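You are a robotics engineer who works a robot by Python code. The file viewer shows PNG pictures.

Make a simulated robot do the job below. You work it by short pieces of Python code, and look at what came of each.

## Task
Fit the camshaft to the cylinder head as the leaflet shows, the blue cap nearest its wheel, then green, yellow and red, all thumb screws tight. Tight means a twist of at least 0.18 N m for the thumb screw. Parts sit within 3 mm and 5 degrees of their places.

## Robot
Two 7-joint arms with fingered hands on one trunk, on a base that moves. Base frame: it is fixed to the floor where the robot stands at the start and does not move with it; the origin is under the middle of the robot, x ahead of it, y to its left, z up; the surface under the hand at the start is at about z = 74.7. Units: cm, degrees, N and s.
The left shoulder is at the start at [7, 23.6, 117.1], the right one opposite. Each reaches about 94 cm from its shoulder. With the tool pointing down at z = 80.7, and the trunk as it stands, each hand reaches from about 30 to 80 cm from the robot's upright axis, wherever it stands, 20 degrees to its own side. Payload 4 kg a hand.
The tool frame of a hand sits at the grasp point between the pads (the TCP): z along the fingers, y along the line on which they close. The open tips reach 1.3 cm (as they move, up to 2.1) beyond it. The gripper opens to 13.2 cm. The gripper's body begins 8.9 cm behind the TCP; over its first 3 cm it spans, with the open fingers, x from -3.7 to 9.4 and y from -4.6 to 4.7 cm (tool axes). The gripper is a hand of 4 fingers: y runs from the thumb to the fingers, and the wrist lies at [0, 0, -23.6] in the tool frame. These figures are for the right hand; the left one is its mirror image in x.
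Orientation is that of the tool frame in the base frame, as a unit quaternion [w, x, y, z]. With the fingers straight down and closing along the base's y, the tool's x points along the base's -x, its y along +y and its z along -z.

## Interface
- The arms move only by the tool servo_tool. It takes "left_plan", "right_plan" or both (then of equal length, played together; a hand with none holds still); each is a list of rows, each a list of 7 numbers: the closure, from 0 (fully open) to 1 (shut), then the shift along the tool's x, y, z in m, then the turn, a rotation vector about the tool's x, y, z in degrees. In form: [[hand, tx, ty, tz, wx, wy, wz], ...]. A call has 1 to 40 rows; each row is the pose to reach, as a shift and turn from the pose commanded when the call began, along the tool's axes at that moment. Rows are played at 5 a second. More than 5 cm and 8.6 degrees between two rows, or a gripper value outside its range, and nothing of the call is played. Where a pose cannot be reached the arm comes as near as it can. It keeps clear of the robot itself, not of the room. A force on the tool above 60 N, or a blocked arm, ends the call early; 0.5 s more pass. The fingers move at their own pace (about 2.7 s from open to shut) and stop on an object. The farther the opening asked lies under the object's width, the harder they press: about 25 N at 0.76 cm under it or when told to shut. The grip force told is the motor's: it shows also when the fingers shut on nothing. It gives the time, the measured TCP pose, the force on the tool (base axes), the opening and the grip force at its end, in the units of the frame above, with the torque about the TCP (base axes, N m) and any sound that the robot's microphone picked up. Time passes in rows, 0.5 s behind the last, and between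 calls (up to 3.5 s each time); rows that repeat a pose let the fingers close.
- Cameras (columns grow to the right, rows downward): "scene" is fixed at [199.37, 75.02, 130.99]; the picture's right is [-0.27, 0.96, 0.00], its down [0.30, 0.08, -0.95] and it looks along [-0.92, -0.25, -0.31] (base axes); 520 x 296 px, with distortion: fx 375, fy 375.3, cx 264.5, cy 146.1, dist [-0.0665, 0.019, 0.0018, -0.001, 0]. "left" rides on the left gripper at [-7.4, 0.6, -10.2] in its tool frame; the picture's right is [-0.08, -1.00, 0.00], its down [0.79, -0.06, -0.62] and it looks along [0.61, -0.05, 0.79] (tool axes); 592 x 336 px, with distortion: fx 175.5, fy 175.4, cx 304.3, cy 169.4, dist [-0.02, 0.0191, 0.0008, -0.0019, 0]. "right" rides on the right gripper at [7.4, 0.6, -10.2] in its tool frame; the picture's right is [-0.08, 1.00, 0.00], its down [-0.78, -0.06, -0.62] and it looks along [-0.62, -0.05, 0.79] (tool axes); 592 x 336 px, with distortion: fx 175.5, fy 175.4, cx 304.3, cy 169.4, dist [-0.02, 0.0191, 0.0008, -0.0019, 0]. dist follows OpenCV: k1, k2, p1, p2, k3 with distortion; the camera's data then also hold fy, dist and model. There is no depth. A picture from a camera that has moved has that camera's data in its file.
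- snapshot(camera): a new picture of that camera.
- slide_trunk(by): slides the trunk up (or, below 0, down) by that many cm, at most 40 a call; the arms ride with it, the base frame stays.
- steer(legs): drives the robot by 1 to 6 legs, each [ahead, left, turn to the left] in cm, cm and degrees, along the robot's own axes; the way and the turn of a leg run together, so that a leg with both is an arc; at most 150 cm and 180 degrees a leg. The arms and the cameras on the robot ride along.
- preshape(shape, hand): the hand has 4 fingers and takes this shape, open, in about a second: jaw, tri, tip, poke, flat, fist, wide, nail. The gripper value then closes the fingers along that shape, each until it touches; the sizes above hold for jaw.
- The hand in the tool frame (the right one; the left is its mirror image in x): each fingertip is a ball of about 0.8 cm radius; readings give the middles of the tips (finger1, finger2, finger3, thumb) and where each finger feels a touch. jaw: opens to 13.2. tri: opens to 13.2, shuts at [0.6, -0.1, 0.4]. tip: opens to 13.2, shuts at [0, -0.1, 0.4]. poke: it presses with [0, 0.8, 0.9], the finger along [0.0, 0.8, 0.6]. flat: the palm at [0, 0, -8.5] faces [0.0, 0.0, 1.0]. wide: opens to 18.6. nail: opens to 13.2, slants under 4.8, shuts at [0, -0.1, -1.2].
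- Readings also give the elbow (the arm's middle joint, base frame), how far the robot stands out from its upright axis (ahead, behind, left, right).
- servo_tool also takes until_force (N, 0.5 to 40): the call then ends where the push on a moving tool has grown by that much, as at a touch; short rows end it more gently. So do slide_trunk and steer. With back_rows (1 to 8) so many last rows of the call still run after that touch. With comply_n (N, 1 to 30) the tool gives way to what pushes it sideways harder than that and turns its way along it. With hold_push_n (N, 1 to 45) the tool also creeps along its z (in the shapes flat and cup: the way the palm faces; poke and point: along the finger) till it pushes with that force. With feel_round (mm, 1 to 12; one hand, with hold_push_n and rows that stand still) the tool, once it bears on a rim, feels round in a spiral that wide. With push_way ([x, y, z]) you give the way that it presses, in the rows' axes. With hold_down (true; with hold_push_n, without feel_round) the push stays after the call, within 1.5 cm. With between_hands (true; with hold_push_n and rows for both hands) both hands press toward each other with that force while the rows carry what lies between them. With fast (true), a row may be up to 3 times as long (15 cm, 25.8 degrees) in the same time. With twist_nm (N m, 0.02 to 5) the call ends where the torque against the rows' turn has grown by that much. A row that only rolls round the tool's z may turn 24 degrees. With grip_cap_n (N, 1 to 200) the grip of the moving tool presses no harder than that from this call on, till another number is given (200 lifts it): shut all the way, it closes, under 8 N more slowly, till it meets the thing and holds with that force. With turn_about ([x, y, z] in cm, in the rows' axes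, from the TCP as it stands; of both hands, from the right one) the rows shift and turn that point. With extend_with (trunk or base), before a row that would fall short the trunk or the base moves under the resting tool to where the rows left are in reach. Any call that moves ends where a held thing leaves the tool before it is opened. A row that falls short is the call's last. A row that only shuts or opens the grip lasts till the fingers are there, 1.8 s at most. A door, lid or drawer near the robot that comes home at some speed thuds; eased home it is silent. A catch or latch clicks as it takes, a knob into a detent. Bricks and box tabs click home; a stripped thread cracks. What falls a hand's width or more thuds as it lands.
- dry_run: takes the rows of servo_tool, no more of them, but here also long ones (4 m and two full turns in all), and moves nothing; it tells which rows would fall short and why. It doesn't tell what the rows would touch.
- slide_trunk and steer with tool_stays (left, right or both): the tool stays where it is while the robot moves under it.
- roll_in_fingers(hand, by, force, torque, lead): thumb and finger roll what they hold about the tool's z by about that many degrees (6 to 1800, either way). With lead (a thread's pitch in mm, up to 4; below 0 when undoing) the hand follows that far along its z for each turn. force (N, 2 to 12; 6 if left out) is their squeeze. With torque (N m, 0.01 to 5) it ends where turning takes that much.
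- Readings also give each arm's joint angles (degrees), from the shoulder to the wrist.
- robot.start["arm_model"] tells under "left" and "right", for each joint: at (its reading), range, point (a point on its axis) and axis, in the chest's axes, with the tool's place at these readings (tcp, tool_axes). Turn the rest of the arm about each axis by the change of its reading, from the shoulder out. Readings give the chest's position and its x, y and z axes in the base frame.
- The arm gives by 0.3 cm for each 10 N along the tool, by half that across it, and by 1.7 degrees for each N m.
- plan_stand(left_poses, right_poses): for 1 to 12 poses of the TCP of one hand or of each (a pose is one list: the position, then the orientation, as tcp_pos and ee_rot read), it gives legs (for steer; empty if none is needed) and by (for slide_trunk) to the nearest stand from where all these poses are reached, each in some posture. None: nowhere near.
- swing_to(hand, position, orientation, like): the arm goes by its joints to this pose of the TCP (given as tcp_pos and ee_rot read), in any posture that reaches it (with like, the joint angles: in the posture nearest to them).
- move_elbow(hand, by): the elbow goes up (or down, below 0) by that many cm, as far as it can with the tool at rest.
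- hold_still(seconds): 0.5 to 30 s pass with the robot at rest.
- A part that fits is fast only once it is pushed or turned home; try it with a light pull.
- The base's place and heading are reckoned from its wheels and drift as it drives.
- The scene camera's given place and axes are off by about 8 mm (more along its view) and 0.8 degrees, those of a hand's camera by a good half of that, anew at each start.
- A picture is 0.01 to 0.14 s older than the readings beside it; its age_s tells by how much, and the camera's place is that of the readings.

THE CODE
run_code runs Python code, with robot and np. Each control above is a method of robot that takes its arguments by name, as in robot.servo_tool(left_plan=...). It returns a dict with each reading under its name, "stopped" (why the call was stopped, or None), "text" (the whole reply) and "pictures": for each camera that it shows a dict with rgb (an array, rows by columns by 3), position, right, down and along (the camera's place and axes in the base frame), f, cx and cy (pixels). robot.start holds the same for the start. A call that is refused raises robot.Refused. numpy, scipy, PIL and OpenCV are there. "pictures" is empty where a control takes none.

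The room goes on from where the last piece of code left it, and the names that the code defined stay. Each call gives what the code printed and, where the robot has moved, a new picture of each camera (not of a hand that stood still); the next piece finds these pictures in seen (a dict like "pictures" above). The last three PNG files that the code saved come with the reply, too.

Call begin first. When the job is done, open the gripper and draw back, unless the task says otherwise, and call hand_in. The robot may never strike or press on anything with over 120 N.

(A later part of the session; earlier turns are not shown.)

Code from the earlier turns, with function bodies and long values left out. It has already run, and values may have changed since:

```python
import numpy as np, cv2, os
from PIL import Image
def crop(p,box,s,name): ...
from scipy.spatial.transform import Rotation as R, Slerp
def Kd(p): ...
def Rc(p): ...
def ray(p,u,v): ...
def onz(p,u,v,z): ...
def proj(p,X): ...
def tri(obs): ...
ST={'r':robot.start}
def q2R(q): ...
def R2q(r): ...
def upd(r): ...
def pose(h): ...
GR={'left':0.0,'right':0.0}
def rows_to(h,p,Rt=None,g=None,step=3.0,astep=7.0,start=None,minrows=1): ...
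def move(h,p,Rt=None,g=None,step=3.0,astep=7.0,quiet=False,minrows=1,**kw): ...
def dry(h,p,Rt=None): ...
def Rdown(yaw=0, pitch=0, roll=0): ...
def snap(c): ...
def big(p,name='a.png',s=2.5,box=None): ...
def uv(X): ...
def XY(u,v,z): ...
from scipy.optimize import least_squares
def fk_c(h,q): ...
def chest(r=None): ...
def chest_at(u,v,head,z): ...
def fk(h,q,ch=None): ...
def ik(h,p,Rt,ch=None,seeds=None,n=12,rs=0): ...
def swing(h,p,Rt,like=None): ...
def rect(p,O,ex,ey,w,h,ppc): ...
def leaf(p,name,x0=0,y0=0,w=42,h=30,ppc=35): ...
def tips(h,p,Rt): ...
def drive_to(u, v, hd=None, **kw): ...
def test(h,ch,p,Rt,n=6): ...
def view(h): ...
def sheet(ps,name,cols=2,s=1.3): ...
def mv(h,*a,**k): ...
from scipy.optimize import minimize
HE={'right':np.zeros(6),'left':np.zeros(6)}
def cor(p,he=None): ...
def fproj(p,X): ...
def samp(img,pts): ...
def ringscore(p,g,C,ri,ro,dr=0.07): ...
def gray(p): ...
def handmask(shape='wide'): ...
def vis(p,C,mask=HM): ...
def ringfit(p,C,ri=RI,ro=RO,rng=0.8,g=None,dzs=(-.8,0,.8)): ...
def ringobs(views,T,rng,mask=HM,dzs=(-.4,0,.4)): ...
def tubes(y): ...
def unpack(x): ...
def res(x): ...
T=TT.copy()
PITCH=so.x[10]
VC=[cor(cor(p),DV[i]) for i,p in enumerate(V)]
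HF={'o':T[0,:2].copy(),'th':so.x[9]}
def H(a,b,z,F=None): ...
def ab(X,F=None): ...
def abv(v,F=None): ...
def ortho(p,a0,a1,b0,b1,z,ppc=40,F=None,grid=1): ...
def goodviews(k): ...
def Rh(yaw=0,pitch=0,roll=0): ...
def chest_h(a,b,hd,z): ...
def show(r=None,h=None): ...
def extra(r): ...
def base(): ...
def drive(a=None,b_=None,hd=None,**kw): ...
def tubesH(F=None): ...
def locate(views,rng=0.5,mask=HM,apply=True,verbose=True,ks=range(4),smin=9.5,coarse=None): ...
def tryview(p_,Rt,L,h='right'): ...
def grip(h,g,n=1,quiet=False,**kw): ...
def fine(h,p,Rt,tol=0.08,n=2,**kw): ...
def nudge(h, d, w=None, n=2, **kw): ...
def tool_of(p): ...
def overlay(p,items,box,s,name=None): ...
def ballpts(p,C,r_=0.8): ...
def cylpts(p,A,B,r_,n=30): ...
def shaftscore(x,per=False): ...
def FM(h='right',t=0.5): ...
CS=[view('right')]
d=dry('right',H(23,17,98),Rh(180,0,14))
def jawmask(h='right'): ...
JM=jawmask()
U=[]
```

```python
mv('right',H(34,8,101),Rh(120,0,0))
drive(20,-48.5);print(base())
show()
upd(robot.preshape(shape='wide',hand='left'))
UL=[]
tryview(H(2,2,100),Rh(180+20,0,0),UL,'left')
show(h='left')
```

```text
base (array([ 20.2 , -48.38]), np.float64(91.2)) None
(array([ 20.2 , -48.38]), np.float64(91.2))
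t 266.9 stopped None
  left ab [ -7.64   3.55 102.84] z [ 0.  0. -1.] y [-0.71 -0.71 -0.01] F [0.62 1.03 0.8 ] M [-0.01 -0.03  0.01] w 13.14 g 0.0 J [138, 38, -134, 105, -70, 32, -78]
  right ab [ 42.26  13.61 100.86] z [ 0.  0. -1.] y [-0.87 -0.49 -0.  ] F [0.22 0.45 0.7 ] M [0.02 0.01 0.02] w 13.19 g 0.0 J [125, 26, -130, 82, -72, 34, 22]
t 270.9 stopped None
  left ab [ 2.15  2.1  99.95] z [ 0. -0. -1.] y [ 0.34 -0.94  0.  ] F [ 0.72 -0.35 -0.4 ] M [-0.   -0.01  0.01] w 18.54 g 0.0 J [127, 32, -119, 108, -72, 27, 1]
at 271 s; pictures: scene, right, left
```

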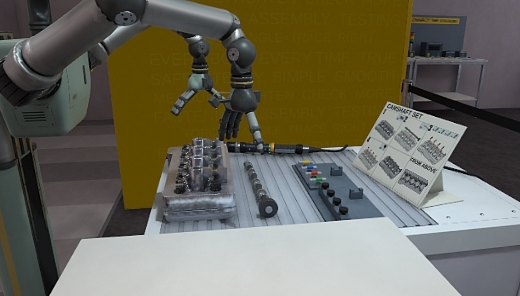

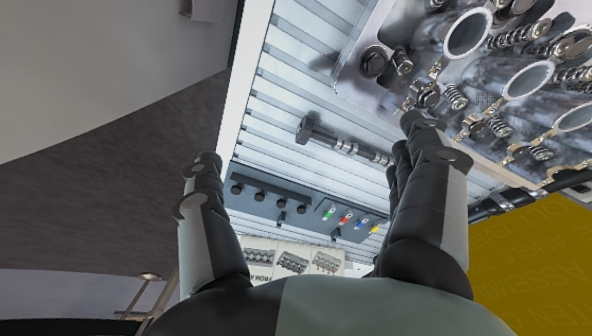

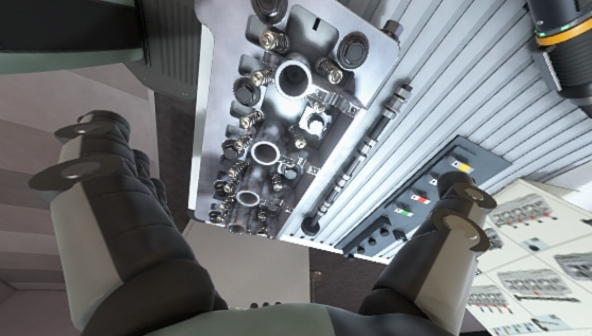

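```python
U=[]
tryview(H(32,3,97),Rh(150,5,0),U)
tryview(H(30,2,96),Rh(180,3,0),U)
tryview(H(29,2,98),Rh(110,8,0),U)
locate(U,coarse=2,mask=JM)
mv('right',H(42,12,100),Rh(150,0,0))
for p_,Rt in [(H(5,1,95),Rh(180,-3,0)),(H(6,1,100),Rh(180,-28,0)),(H(14,4,98),Rh(180,25,0)),(H(8,7,102),Rh(180,-5,26)),(H(8,-4,102),Rh(180,-5,-22)),(H(14,0,97),Rh(225,-5,0)),(H(15,-1,98),Rh(270,-8,0)),(H(14,-3,100),Rh(270,-28,0)),(H(17,1,97),Rh(330,-3,0)),(H(12,2,97),Rh(230,-3,0)),(H(10,3,97),Rh(135,-3,0)),(H(14,0,97),Rh(90,0,0))]:
    tryview(p_,Rt,UL,'left')
show();sheet(UL,'a.png',4,.65)
```

```text
rings [(0, 3, 15), (1, 2, 13), (1, 3, 16), (2, 3, 16)] px 0.02 cost 2.0 shift at mid [ 0.01 -0.05] dth 0.01
t 304.0 stopped None
  left ab [14.07 -0.05 96.77] z [-0.  0. -1.] y [-1.  0.  0.] F [-0.35 -0.72  0.1 ] M [ 0.01 -0.03  0.01] w 18.54 g 0.1 J [132, 11, -128, 109, -51, 30, -87]
  right ab [ 42.3   12.18 100.02] z [-0. -0. -1.] y [-0.5  -0.87  0.  ] F [0.8  0.05 0.3 ] M [ 0.01 -0.    0.03] w 13.19 g 0.1 J [127, 26, -132, 86, -69, 34, -5]
at 304 s; pictures: scene, right, left, a.png
```

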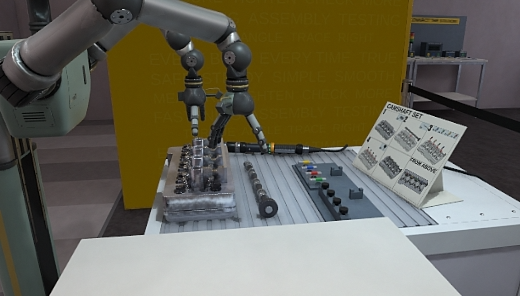

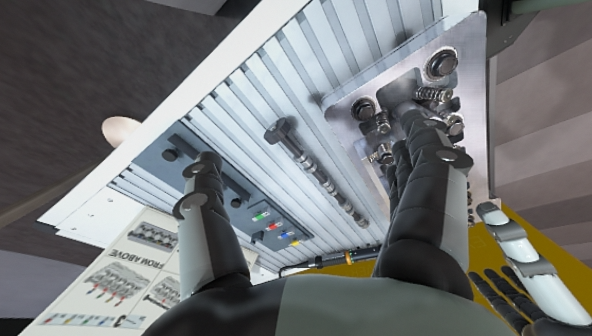

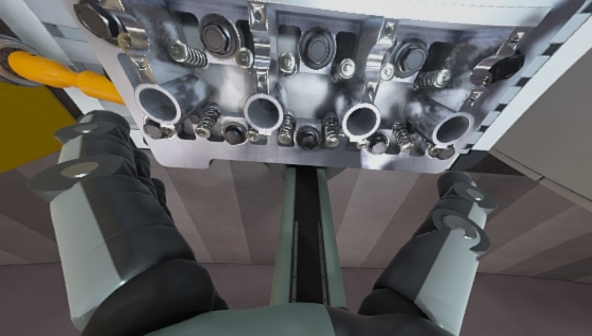

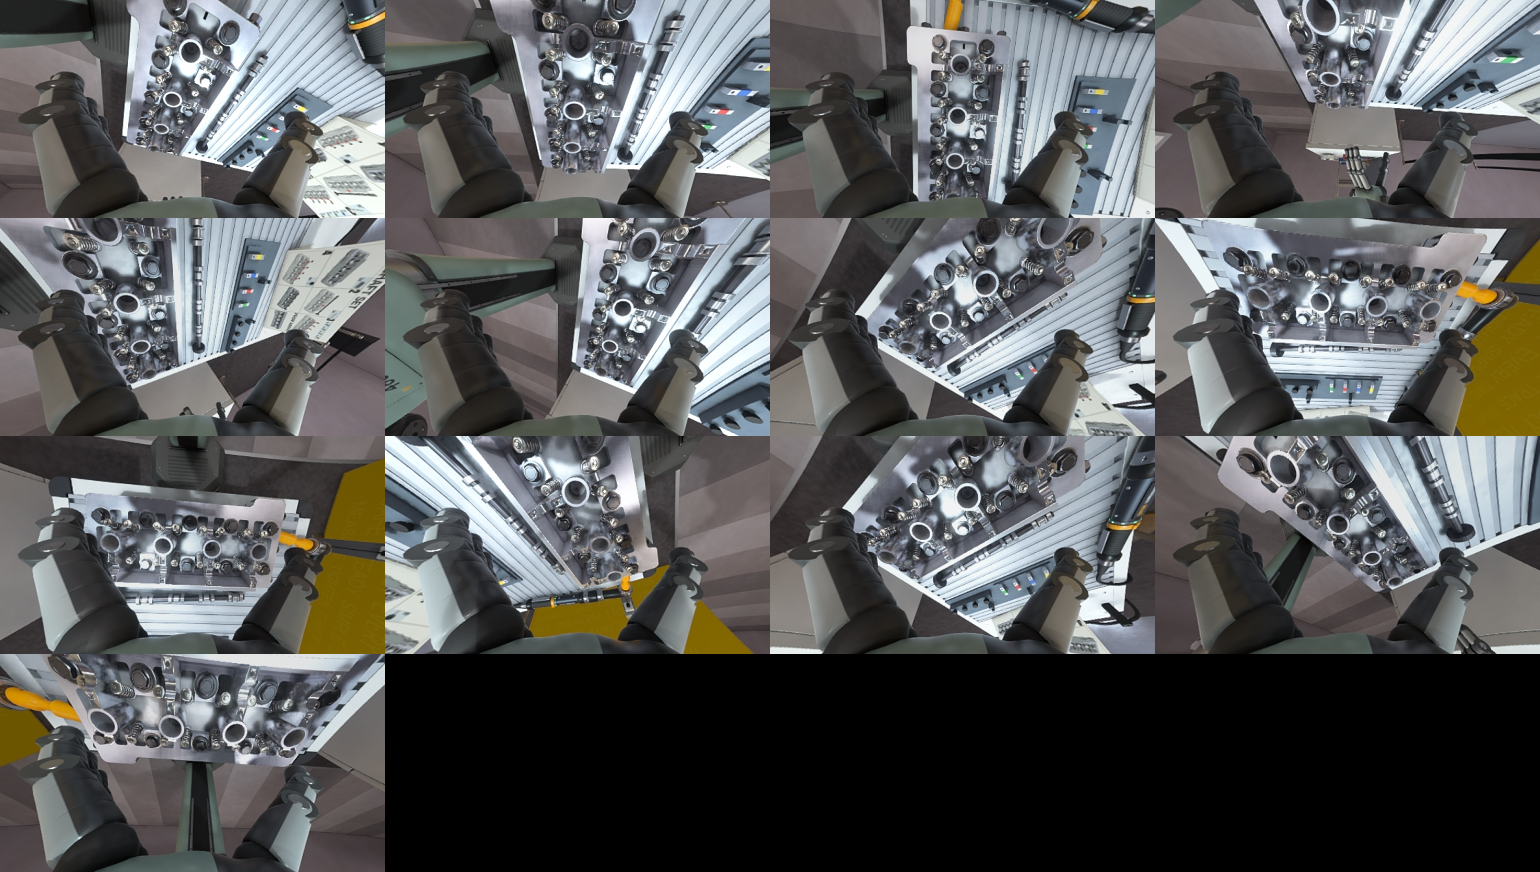

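```python
HML=np.zeros((336,592),np.uint8)
cv2.fillPoly(HML,[np.array([[25,180],[55,125],[85,105],[130,112],[165,180],[190,260],[225,300],[365,300],[400,240],[435,170],[475,170],[500,205],[490,260],[470,336],[60,336]])],1)
TL=tubesH()
for it,rng in enumerate((0.9,0.35)):
    obsL=[o for o in ringobs(UL,TL,rng,HML,(-.8,0,.8) if it==0 else (-.3,0,.3)) if o[3]>9.5]
    ocam=[np.linalg.norm(c-cor(UL[i])['position']) for i,t,o,s,c in obsL];nL_=len(UL)
    def unp(x): return x[:6],tubes(np.r_[x[6:10],PITCH]),x[10:].reshape(nL_,6)
    def res(x):
        he,TT,dv=unp(x);ps=[cor(cor(p,he),dv[i]) for i,p in enumerate(UL)]
        r1=np.concatenate([fproj(ps[i],TT[t])-o for i,t,o,s,c in obsL])/0.15
        r2=np.array([(np.linalg.norm(TT[t]-ps[i]['position'])/oc-1)/0.006 for (i,t,o,s,c),oc in zip(obsL,ocam)])
        return np.r_[r1,r2,he[:3]/0.4,he[3:]/0.4,(dv[:,:3]/0.05).ravel(),(dv[:,3:]/0.1).ravel()]
    so=least_squares(res,np.r_[HE['left'],TL[0],HF['th'],np.zeros(6*nL_)],loss='soft_l1',f_scale=1.5)
    he,TL,DVL=unp(so.x);HE['left']=he.copy()
    print(len(obsL),he,'px',np.std(so.fun[:2*len(obsL)])*.15,DVL.std(0));print(np.array([ab(t) for t in TL]))
ULC=[cor(cor(p),DVL[i]) for i,p in enumerate(UL)]
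```

```text
36 [ 0.13  0.17  0.33 -0.34  0.5  -0.04] px 0.09215871336327257 [0.03 0.03 0.06 0.04 0.07 0.08]
[[-0.18  0.22 89.2 ]
 [10.02  0.19 89.2 ]
 [20.22  0.15 89.2 ]
 [30.42  0.12 89.2 ]]
36 [ 0.12  0.17  0.34 -0.33  0.52 -0.03] px 0.09741615015410399 [0.04 0.03 0.06 0.04 0.08 0.08]
[[-0.18  0.22 89.2 ]
 [10.02  0.19 89.2 ]
 [20.22  0.16 89.2 ]
 [30.42  0.12 89.2 ]]
at 304 s; pictures: none, as the robot has not moved
```

```python
OFFL=np.array([-0.18,0.18,-0.18])
mv('left',H(6,10,98),Rh(180,0,0),astep=8)
upd(robot.preshape(shape='jaw',hand='left'))
SL=[];SR=[]
tryview(H(8,22,92),Rh(225,0,8),SL,'left')
tryview(H(8,23,87),Rh(180,0,0),SL,'left')
tryview(H(37,22,92),Rh(135,0,8),SR)
tryview(H(39,23,87),Rh(180,0,0),SR)
show()
Image.fromarray(np.vstack([ortho(cor(p),-4,48,16.5,24.5,77,29,grid=1) for p in SL+SR+[UL[2]]])).save('a.png')
```

```text
t 317.1 stopped None
  left ab [ 7.91 23.11 86.83] z [-0. -0. -1.] y [ 0. -1.  0.] F [-0.27  0.8  -0.3 ] M [-0.02  0.04 -0.02] w 13.1 g 0.1 J [98, -8, -145, 31, -61, 50, -43]
  right ab [38.85 22.9  87.32] z [ 0.  0. -1.] y [-0. -1. -0.] F [-0.04 -0.31  0.5 ] M [-0.02 -0.04  0.04] w 13.19 g 0.0 J [101, 8, -133, 44, -67, 37, -49]
at 317 s; pictures: scene, right, left, a.png
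```

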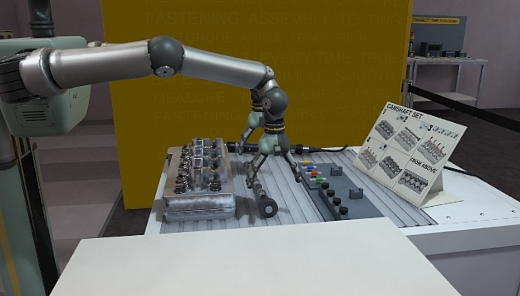

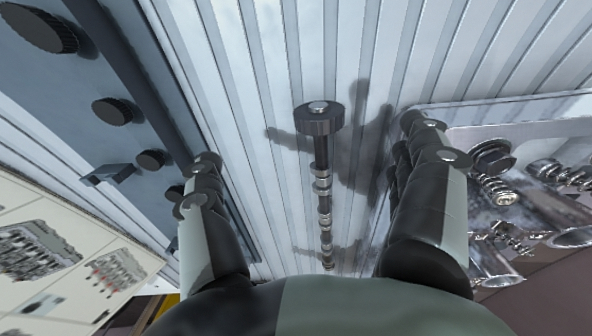

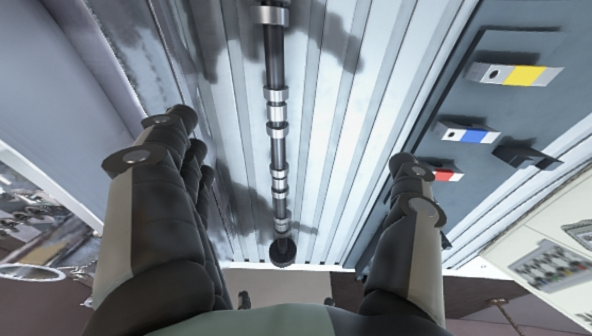

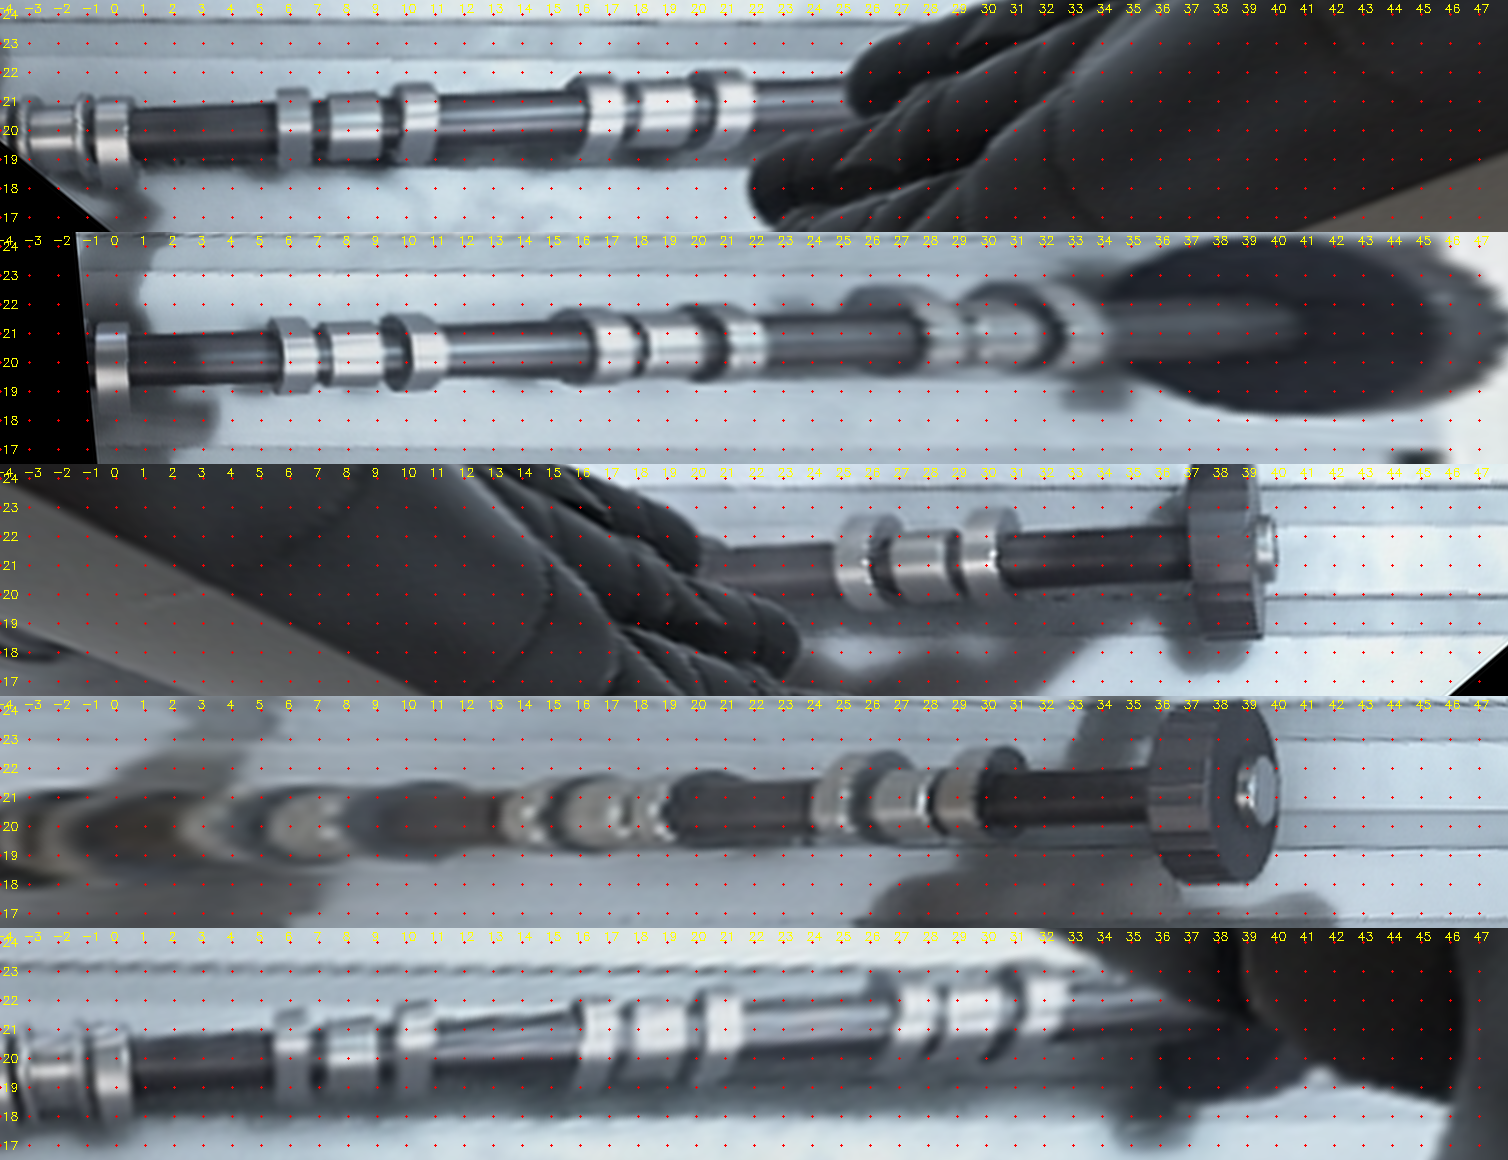

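```python
def fitshaft(views,x0,a1,segs=((3,7.2),(13.2,17.4),(23.4,27.6),(33.6,38.2)),offs=None,masks=None,r_=0.91,grid=True):
    gs=[gray(p) for p in views];offs=offs or [np.zeros(3)]*len(views);masks=masks or [None]*len(views)
    def P_(x,s,o): return H(a1+s+o[0],x[0]+(x[2]-x[0])*s/36+o[1],x[1]+(x[3]-x[1])*s/36+o[2])
    def sc(x):
        t=0
        for p,g,o,m in zip(views,gs,offs,masks):
            for s0,s1 in segs:
                A_,B_=P_(x,s0,o),P_(x,s1,o)
                if min((A_-p['position'])@p['along'],(B_-p['position'])@p['along'])<3: continue
                i_=fproj(p,cylpts(p,A_,B_,r_-.09,14));o_=fproj(p,cylpts(p,A_,B_,r_+.09,14))
                ok=(o_[:,0]>1)&(o_[:,0]<590)&(o_[:,1]>1)&(o_[:,1]<334)
                if m is not None: ok&=m[np.clip(o_[:,1],0,335).astype(int),np.clip(o_[:,0],0,591).astype(int)]==0
                t+=((np.sqrt(np.abs(samp(g,i_)-samp(g,o_))+2)-3)*ok).sum()
        return t
    best=None
    for d in ([0,0,0,0],[0,.3,0,.3],[0,-.3,0,-.3]) if grid else ([0,0,0,0],):
        xx=np.array(x0,float)+d
        so=minimize(lambda x:-sc(x),xx,method='Nelder-Mead',options={'initial_simplex':xx+np.vstack([np.zeros(4),np.eye(4)*.15]),'xatol':.005,'fatol':.05})
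        if best is None or so.fun<best.fun: best=so
    return best.x,-best.fun
JML=jawmask('left')
lv=[cor(p) for p in SL]+[ULC[i] for i in (0,1,2,3,4,5,8,9,11)]
xl,s=fitshaft(lv,[20,76.7,21.2,77.7],-2.15,masks=[JML]*2+[HML]*9);print('left',xl,s)
rv=[cor(p) for p in SR]
xa,s=fitshaft(lv+rv,xl-np.r_[OFFL[1:],OFFL[1:]],-2.0,offs=[OFFL]*len(lv)+[np.zeros(3)]*2,masks=[JML]*2+[HML]*9+[JM]*2);print('all',xa,s)
xr,s=fitshaft(rv,xa,-2.0,masks=[JM]*2,grid=False);print('right',xr,s)
def slope_ortho(p,x,a1,s0,s1,ppc=29,o=np.zeros(3),hw=3.5):
    A_=H(a1+o[0],x[0]+o[1],x[1]+o[2]);B_=H(a1+36+o[0],x[2]+o[1],x[3]+o[2]);ex=(B_-A_)/np.linalg.norm(B_-A_)
    d=p['position']-A_;d-=ex*(d@ex);d/=np.linalg.norm(d);ey=np.cross(ex,d)
    im=rect(p,A_+s0*ex-hw*ey,ex,ey,s1-s0,2*hw,ppc).copy()
    for k in range(4):
        for ds in (-2.65,-1.55,-.85,.85,1.55,2.65):
            x_=int((k*PITCH+ds-s0)*ppc)
            for y_ in (-1.2,1.2): cv2.circle(im,(x_,int((hw+y_)*ppc)),1,(255,0,0),-1)
    for s in np.arange(np.ceil(s0),s1): cv2.putText(im,'%g'%s,(int((s-s0)*ppc)-5,12),0,.35,(255,255,0),1);cv2.circle(im,(int((s-s0)*ppc),int(hw*ppc)),1,(0,255,0),-1)
    return im
Image.fromarray(np.vstack([slope_ortho(p,xa,-2.0,-5,45,o=OFFL) for p in (lv[0],lv[1],lv[4])]+[slope_ortho(p,xa,-2.0,-5,45) for p in rv])).save('a.png')
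```

```text
left [19.87 76.25 21.19 77.82] 2231.988590730424
all [19.68 76.45 21.08 77.89] 2503.3554993528237
right [19.81 76.11 21.07 77.95] 287.75737919566643
at 317 s; pictures: a.png
```

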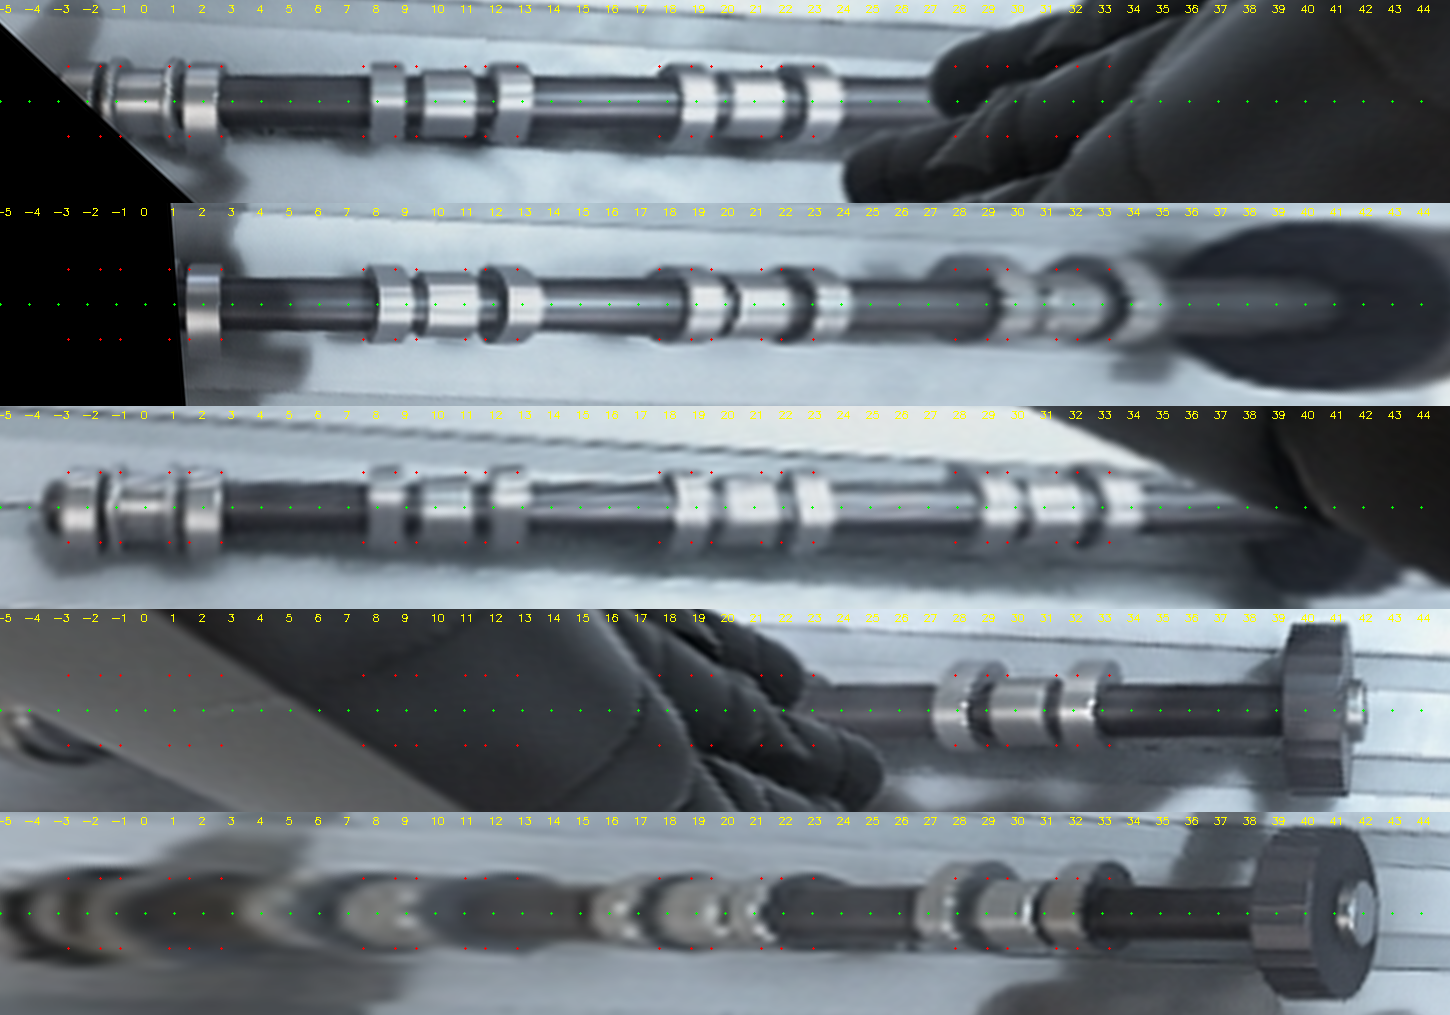

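```python
def rows_smooth(h,p,Rt,n,g=None,start=None):
    p0,R0=start or pose(h);g=GR[h] if g is None else g
    d=R0.inv().apply(np.array(p,float)-p0);w=(R0.inv()*Rt).as_rotvec(degrees=True)
    ts=[(1-np.cos(np.pi*i/n))/2 for i in range(1,n+1)]
    return [[float(g)]+list(map(float,d*t/100))+list(map(float,w*t)) for t in ts]
def move2(pl,Rl,pr,Rr,n,dryonly=False,**kw):
    L=rows_smooth('left',pl,Rl,n);Rr_=rows_smooth('right',pr,Rr,n)
    d=robot.dry_run(left_plan=L,right_plan=Rr_)
    if dryonly or 'fall short' in d['text']:
        print(d['text']);return None
    r=upd(robot.servo_tool(left_plan=L,right_plan=Rr_,**kw));show(r);return r
grip('left',0.6,2,quiet=True);grip('right',0.6,2,quiet=True)
RgL=Rh(182.1,0,0);RgR=Rh(182.2,0,0)
PL=H(3.0,20.06,76.48);PR=H(33.95,21.08,77.89)
move2(PL+[0,0,17],RgL,PR+[0,0,17],RgR,12)
r=upd(robot.slide_trunk(by=-12));show();print(r['chest position'])
move2(PL,RgL,PR-[0,0,1.1],RgR,8,dryonly=True)
```

```text
t 325.1 stopped None
  left ab [ 2.9 19.9 93.3] z [ 0.    0.01 -1.  ] y [ 0.03 -1.   -0.01] F [-0.31  0.04 -0.1 ] M [-0.    0.01  0.02] w 5.28 g 0.1 J [110, 8, -130, 54, -70, 37, -43]
  right ab [33.82 21.15 94.95] z [-0.01  0.   -1.  ] y [ 0.04 -1.   -0.  ] F [ 0.14 -0.18  0.6 ] M [-0.    0.02  0.01] w 5.31 g 0.0 J [110, 6, -130, 50, -73, 39, -48]
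t 327.1 stopped None
  left ab [ 2.93 19.89 81.31] z [-0.  0. -1.] y [ 0.03 -1.   -0.  ] F [-0.76 -0.41  1.  ] M [ 0.   -0.01 -0.01] w 5.28 g 0.0 J [109, 8, -130, 54, -70, 36, -43]
  right ab [33.86 21.11 83.03] z [-0.01  0.   -1.  ] y [ 0.04 -1.   -0.  ] F [-0.45 -0.   -0.2 ] M [ 0.02 -0.01 -0.02] w 5.31 g 0.1 J [110, 6, -129, 50, -73, 38, -48]
[111.34, -19.39, 107.65]
every row is in reach
left fingertips at the last pose, as now bent (base frame): [[65.2, 29.9, 76.1], [67.3, 31.0, 76.1], [69.3, 32.1, 76.1], [63.9, 37.2, 76.2]]
right fingertips at the last pose, as now bent (base frame): [[96.6, 46.8, 76.2], [94.6, 45.6, 76.2], [92.5, 44.6, 76.2], [91.2, 51.9, 76.3]]
at 327 s; pictures: scene, right, left
```

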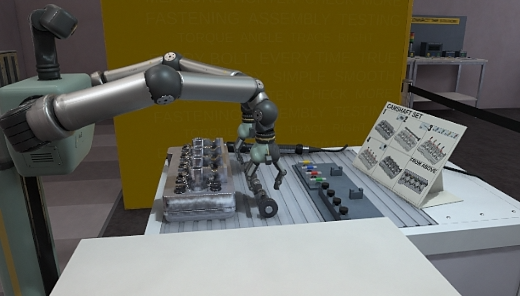

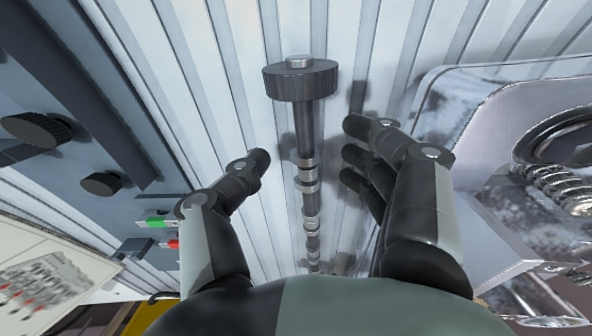

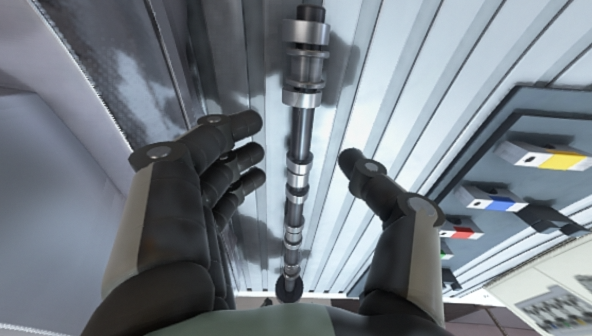

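```python
pl1=view('left');pr1=view('right')
Image.fromarray(np.vstack([slope_ortho(cor(pl1),xa,-2.0,-5,15,60,o=OFFL,hw=3),slope_ortho(cor(pr1),xa,-2.0,24,44,60,hw=3)])).save('a.png')
r=move('left',PL+[0,0,1.0],RgL,step=0.8,until_force=4);fine('left',PL+[0,0,1.0],RgL)
r=nudge('left',[0,0,-1.6],n=16,until_force=2.5);show(r,'left');FM('left');print(ST['r']['left_fingertips'])
r=move('right',PR-[0,0,1.0],RgR,step=0.7,until_force=3);FM('right')
```

```text
t 329.1 stopped None
  left ab [ 3.19 20.07 77.63] z [ 0. -0. -1.] y [ 0.04 -1.    0.  ] F [ 0.76 -0.26 -0.3 ] M [-0.01 -0.03  0.02] w 5.28 g 0.0 J [105, 7, -130, 52, -68, 35, -43]
t 333.6 stopped stopped in row 12 (left hand): the force on the tool changed by as much as was asked; the commanded pose now lies on the row's line, as far along as the tool got
  left ab [ 2.86 20.08 76.48] z [-0.  0. -1.] y [ 0.03 -1.   -0.  ] F [-0.4  -0.36 -0.7 ] M [ 0.01 -0.    0.02] w 5.27 g 0.0 J [104, 8, -129, 53, -67, 33, -42]
  >> stopped in row 12 (left hand): the force on the tool changed by as much as was asked; the commanded pose now lies on the row's line, as far along as the tool got
left [ 2.86 20.08 76.48] F [ 0.81 -0.17  0.4 ] M [-0.01  0.    0.  ] w 5.27 g 0.1
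[[-2.35, 3.33, 0.48], [0.03, 3.4, 0.55], [2.31, 3.38, 0.47], [0.04, -3.56, 0.41]]
t 337.7 stopped None
  right ab [34.   20.95 76.98] z [-0.01  0.   -1.  ] y [ 0.04 -1.   -0.  ] F [0.94 0.76 0.1 ] M [-0.01 -0.02  0.02] w 5.31 g 0.1 J [104, 7, -128, 51, -69, 33, -45]
right [34.01 20.96 76.99] F [0.09 0.63 0.1 ] M [-0.01 -0.02  0.01] w 5.31 g 0.1
at 338 s; pictures: scene, right, left, a.png
```

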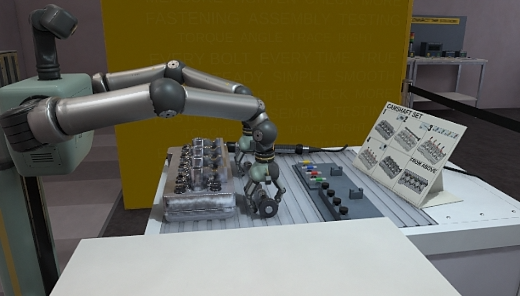

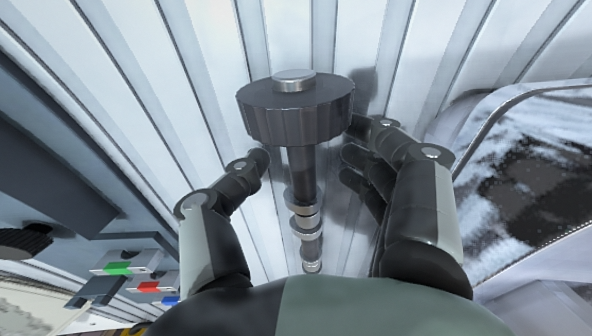

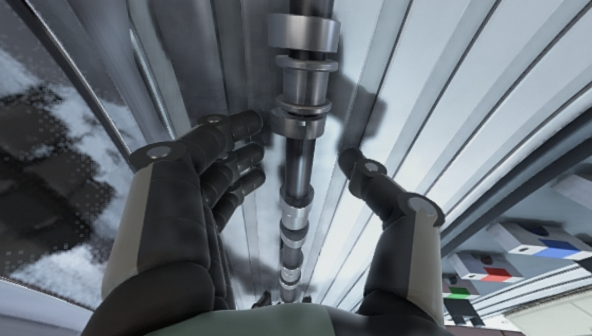

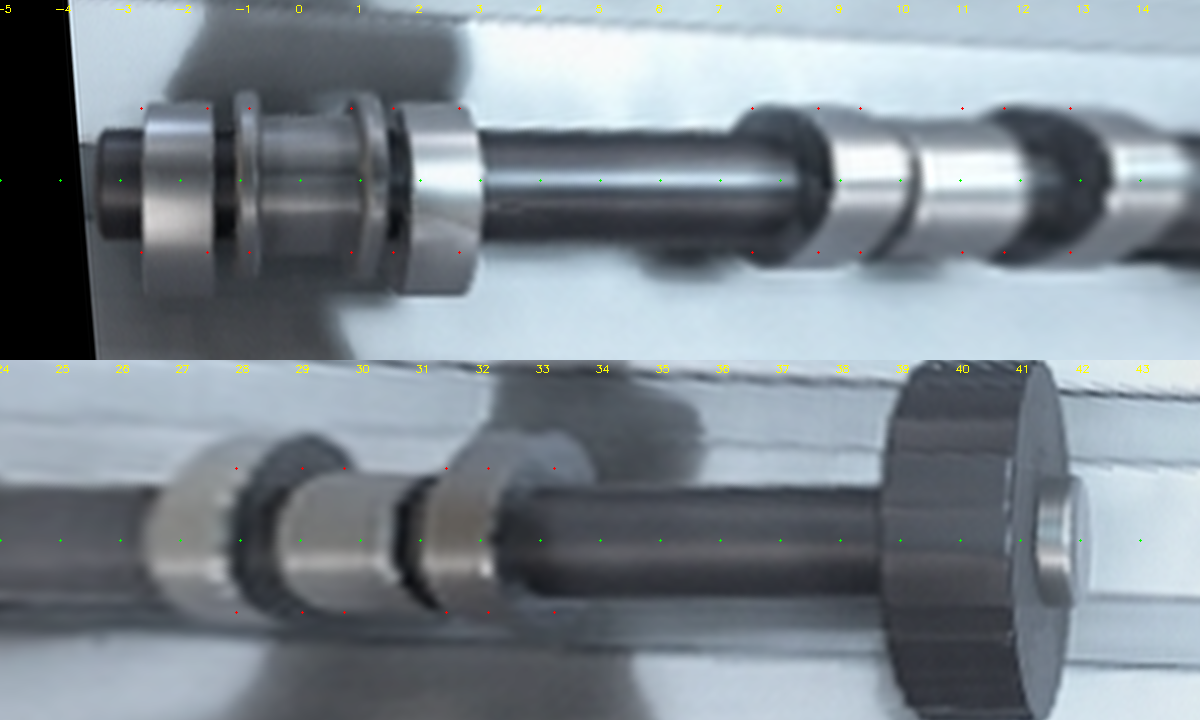

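```python
for i in range(5):
    r=nudge('left',[0.03,0,-0.12],n=1);f=FM('left',0.8);extra(ST['r'])
    if f[2]>1.8 or 'left_touch' in ST['r']: break
```

```text
left [ 2.86 20.05 76.46] F [0.49 0.99 1.6 ] M [-0.09 -0.01 -0.02] w 5.27 g 0.1
  >> left_touch: [[-2.13, 3.46, 1.53], [0.02, 3.52, 1.39], [2.3, 3.42, 1.43], -]
at 339 s; pictures: scene
```

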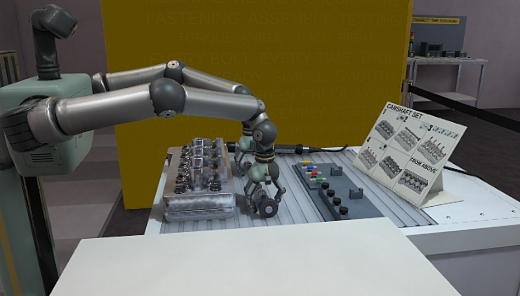

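```python
def grip2(gl,gr,n=1,**kw):
    GR['left']=gl;GR['right']=gr
    r=upd(robot.servo_tool(left_plan=[[float(gl),0,0,0,0,0,0]]*n,right_plan=[[float(gr),0,0,0,0,0,0]]*n,**kw));return r
def FM2(t=0.6,touch=True):
    r=upd(robot.hold_still(seconds=t))
    for h in ('left','right'):
        print(h[0],ab(r[h+'_tcp_pos']),'F',abv(r[h+'_wrist_force']),'M',abv(r[h+'_moment']),'w',r[h+'_gripper_width'],'g',r[h+'_grasp_force'])
        if touch: print('    tips',r[h+'_fingertips'])
    if touch: extra(r)
    return abv(r['left_wrist_force']),abv(r['right_wrist_force'])
nudge('right',[-0.1,0.1,-0.1],n=1)
grip2(1,1);FM2(1.0)
```

```text
l [ 2.83 20.05 76.39] F [-1.51 -1.71  2.2 ] M [-0.13 -0.03 -0.08] w 1.59 g 25.1
    tips [[-2.23, 2.29, 0.53], [0.04, 1.42, 0.47], [2.24, 1.41, 0.4], [0.06, -1.38, 0.35]]
r [33.9  21.05 76.47] F [ 2.55 -0.26 -3.4 ] M [0.   0.08 0.03] w 0.16 g 24.5
    tips [[2.33, 0.38, 0.44], [0.01, 0.54, 0.48], [-2.29, 0.64, 0.26], [0.0, -0.67, 0.12]]
  >> left_touch: [[-2.24, 1.88, 0.57], [0.01, 1.18, 0.66], [2.65, 1.19, 0.39], [-0.04, -0.8, 0.12]]
  >> right_touch: [[2.25, 0.87, -0.66], -, [-2.59, 0.95, -0.3], -]
at 344 s; pictures: scene, right, left
```

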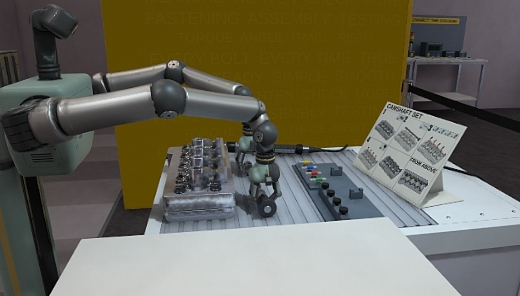

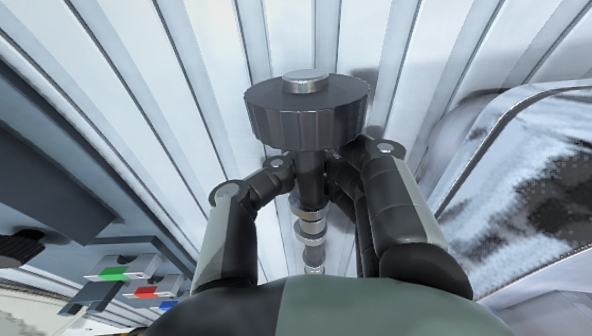

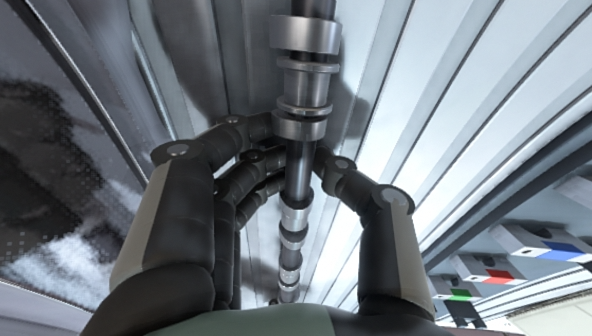

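```python
d_=T[3]-T[0];F0_={'o':T[0,:2].copy(),'th':np.arctan2(d_[1],d_[0])}
def tri_ortho(items,F,z):
    return tri([(p,*fproj(p,H(a,b,z,F))) for p,a,b in items])
for it in ([(VC[3],18.45,4.25),(VC[7],18.3,4.7),(VC[1],17.9,3.3),(VC[13],18.4,4.25),(VC[0],18.7,3.95)],[(VC[3],22.45,4.25),(VC[7],22.0,4.7),(VC[1],21.8,3.4),(VC[13],22.2,4.25),(VC[0],22.5,3.9)]):
    X,e=tri_ortho(it,F0_,88.4);print('valve',ab(X,F0_),e)
sheet([ortho(VC[i],29,43,-2,12,84,36,F=F0_) for i in (4,8,16)],'a.png',3,1)
```

```text
valve [18.21  4.52 86.78] [[-0.4, -1.5], [-2.1, 0.3], [-2.0, 0.8], [0.1, -1.6], [1.0, -0.7]]
valve [22.38  4.52 86.79] [[-0.2, 0.3], [-0.7, -0.0], [-1.5, 0.2], [0.2, -1.0], [0.3, -0.2]]
at 344 s; pictures: a.png
```

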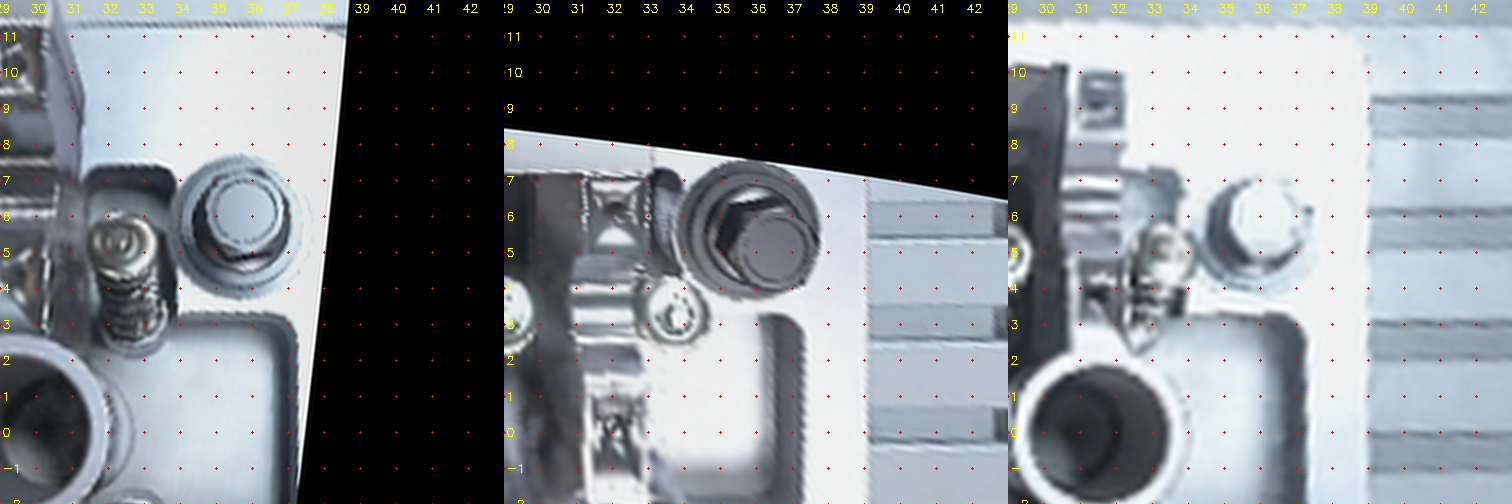

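```python
def nudge2(dl,dr,n=4,wl=None,wr=None,smooth=True,**kw):
    pl={}
    for h,d,w in (('left',dl,wl),('right',dr,wr)):
        p0,R0=pose(h);dv=R0.inv().apply(H(*d)-H(0,0,0))/100
        wv=np.zeros(3) if w is None else R0.inv().apply(H(*w)-H(0,0,0))
        ts=[(1-np.cos(np.pi*i/n))/2 if smooth else i/n for i in range(1,n+1)]
        pl[h+'_plan']=[[float(GR[h])]+list(map(float,dv*t))+list(map(float,wv*t)) for t in ts]
    r=upd(robot.servo_tool(**pl,**kw))
    if r['stopped'] or 'short' in r['text'] or 'heard' in r['text']: show(r)
    return r
nudge2([0,0,1.2],[0,0,0.8],6);FM2()
nudge2([0,0,1.2],[0,0,0.6],6);FM2()
FM2(6)
```

```text
l [ 2.89 20.13 77.1 ] F [-1.97  0.08 -8.9 ] M [ 0.05 -0.09 -0.11] w 1.55 g 25.1
    tips [[-2.23, 2.29, 0.53], [0.04, 1.42, 0.47], [2.32, 1.44, 0.5], [0.06, -1.38, 0.35]]
r [34.02 21.04 77.68] F [  3.35   0.02 -10.3 ] M [ 0.01 -0.   -0.01] w 0.07 g 25.6
    tips [[2.38, 0.33, 0.23], [0.01, 0.54, 0.48], [-2.36, 0.6, 0.44], [0.02, -0.63, 0.07]]
  >> left_touch: [[-2.28, 1.7, 0.31], [-0.04, 0.96, 0.28], [2.61, 1.19, 0.41], [-0.03, -0.8, 0.1]]
  >> right_touch: [[2.25, 0.88, -0.75], -, [-2.6, 0.97, -0.32], -]
l [ 2.83 20.12 78.29] F [-3.08 -0.6  -8.9 ] M [-0.01  0.02 -0.03] w 1.54 g 25.1
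    tips [[-2.23, 2.29, 0.53], [0.04, 1.42, 0.47], [2.32, 1.44, 0.5], [0.06, -1.38, 0.35]]
r [33.94 21.27 78.24] F [ 3.4  -0.12 -9.7 ] M [ 0.03  0.04 -0.03] w 0.03 g 24.8
    tips [[2.38, 0.33, 0.23], [0.07, 0.6, 0.57], [-2.19, 0.36, 0.36], [0.02, -0.63, 0.07]]
  >> left_touch: [[-2.25, 1.75, 0.31], [0.01, 0.96, 0.26], [2.68, 1.25, 0.33], [0.01, -0.8, 0.13]]
  >> right_touch: [[2.33, 0.9, -0.79], -, [-2.39, 0.89, -0.51], -]
l [ 2.83 20.13 78.28] F [-2.55 -0.19 -8.6 ] M [-0.01  0.03 -0.04] w 1.54 g 25.3
    tips [[-2.23, 2.29, 0.53], [0.04, 1.42, 0.47], [2.32, 1.44, 0.5], [0.06, -1.38, 0.35]]
r [33.95 21.27 78.24] F [ 3.09  0.15 -9.1 ] M [0.01 0.02 0.01] w 0.04 g 24.6
    tips [[2.28, 0.25, 0.4], [0.08, 0.49, 0.63], [-2.19, 0.36, 0.36], [0.02, -0.63, 0.07]]
  >> left_touch: [[-2.27, 1.77, 0.26], [0.06, 0.87, 0.24], [2.7, 1.16, 0.47], [0.01, -0.71, 0.05]]
  >> right_touch: [[2.25, 0.88, -0.78], -, [-2.58, 0.95, -0.44], -]
at 354 s; pictures: scene, right, left
```

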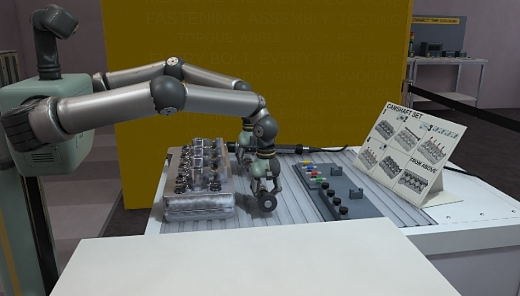

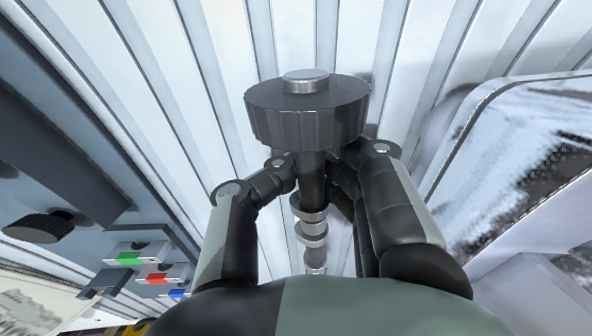

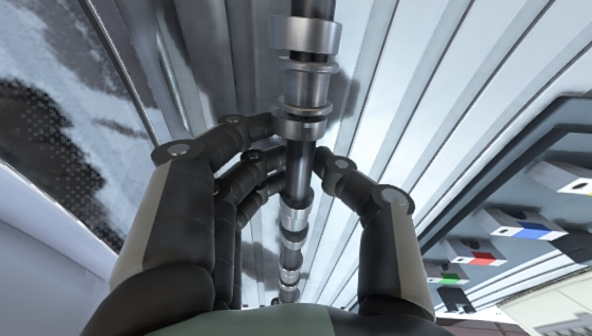

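```python
nudge2([0,0,1.0],[-0.08,0,0],6,wl=[0,1.0,0],wr=[0,1.0,0]);FM2(touch=False)
r=upd(robot.slide_trunk(by=3));FM2(touch=False)
r=upd(robot.slide_trunk(by=11));FM2()
```

```text
l [ 2.76 19.98 79.66] F [-2.37 -0.06 -9.2 ] M [-0.    0.11 -0.02] w 1.52 g 24.9
r [33.82 21.06 78.33] F [ 2.72  0.77 -9.4 ] M [ 0.02  0.13 -0.04] w 0.04 g 24.8
l [ 2.65 19.94 82.76] F [-2.32 -0.64 -9.  ] M [ 0.02  0.08 -0.06] w 1.4 g 25.1
r [33.88 21.3  81.27] F [ 2.72  0.77 -9.4 ] M [-0.    0.11 -0.06] w 0.04 g 25.5
l [ 2.76 20.16 93.71] F [-2.86 -0.37 -8.7 ] M [ 0.01  0.07 -0.04] w 1.43 g 24.8
    tips [[-2.31, 2.28, 0.47], [0.0, 1.33, 0.5], [2.32, 1.44, 0.5], [0.06, -1.38, 0.35]]
r [33.89 21.38 92.28] F [ 3.62  1.   -9.2 ] M [ 0.    0.12 -0.03] w 0.04 g 25.4
    tips [[2.32, 0.15, 0.26], [0.01, 0.64, 0.55], [-2.25, 0.28, 0.28], [0.02, -0.63, 0.07]]
  >> left_touch: [[-2.29, 1.69, 0.26], [-0.06, 0.9, 0.23], [2.77, 1.05, 0.44], [-0.09, -0.86, 0.08]]
  >> right_touch: [[2.32, 0.77, -0.76], -, [-2.54, 0.83, -0.58], -]
at 360 s; pictures: scene, right, left
```

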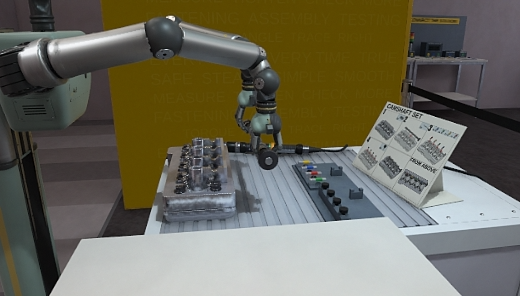

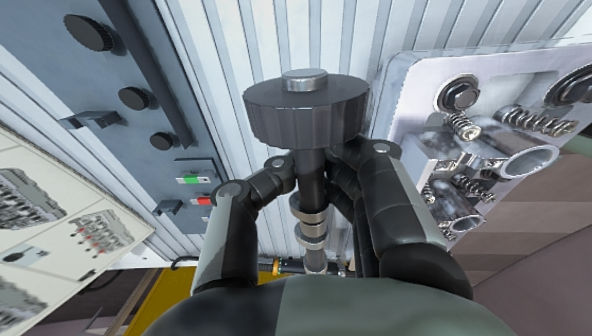

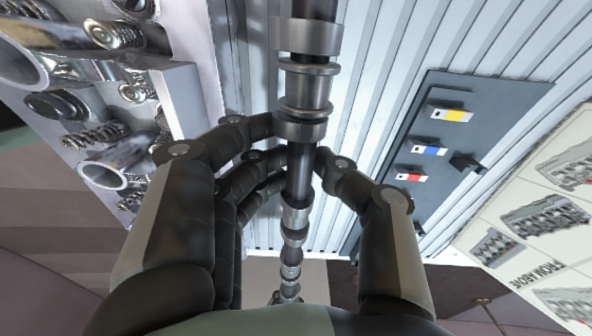

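```python
dl=np.array([4.83-2.74,5.6-20.08,0]);dr=np.array([4.83-2.74+0.03,5.42-21.3,0.2])
pl_,Rl_=pose('left');pr_,Rr_=pose('right');Rz=R.from_euler('z',-2.2,degrees=True)
move2(pl_+H(*dl)-H(0,0,0),Rz*Rl_,pr_+H(*dr)-H(0,0,0),Rz*Rr_,36)
FM2()
```

```text
t 367.9 stopped None
  left ab [ 4.84  5.51 93.64] z [-0.02  0.01 -1.  ] y [-0.   -1.   -0.01] F [-2.77 -0.86 -9.  ] M [ 0.03  0.03 -0.12] w 1.4 g 25.0 J [113, 26, -117, 100, -72, 16, -20]
  right ab [35.98  5.34 92.49] z [-0.02  0.   -1.  ] y [ 0. -1. -0.] F [ 1.92  0.28 -9.1 ] M [-0.    0.04 -0.06] w 0.04 g 24.6 J [111, 33, -116, 103, -71, 14, -20]
  >> left_touch: [[-2.37, 1.75, 0.2], [-0.04, 0.89, 0.19], [2.67, 1.16, 0.39], [0.01, -0.83, 0.11]]
  >> right_touch: [[2.33, 0.92, -0.93], -, [-2.53, 0.9, -0.62], -]
l [ 4.85  5.5  93.64] F [-1.96 -0.81 -8.3 ] M [ 0.01  0.03 -0.09] w 1.4 g 24.7
    tips [[-2.28, 2.11, 0.45], [0.0, 1.33, 0.5], [2.27, 1.26, 0.45], [0.06, -1.38, 0.35]]
r [35.98  5.34 92.49] F [ 2.64  0.15 -8.8 ] M [ 0.02  0.07 -0.08] w 0.04 g 24.6
    tips [[2.32, 0.15, 0.26], [0.01, 0.64, 0.55], [-2.25, 0.28, 0.28], [0.02, -0.63, 0.07]]
  >> left_touch: [[-2.28, 1.71, 0.2], [0.01, 0.86, 0.23], [2.71, 1.21, 0.42], [-0.02, -0.81, 0.12]]
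  >> right_touch: [[2.25, 0.89, -0.95], -, [-2.57, 0.84, -0.55], -]
at 369 s; pictures: scene, right, left
```

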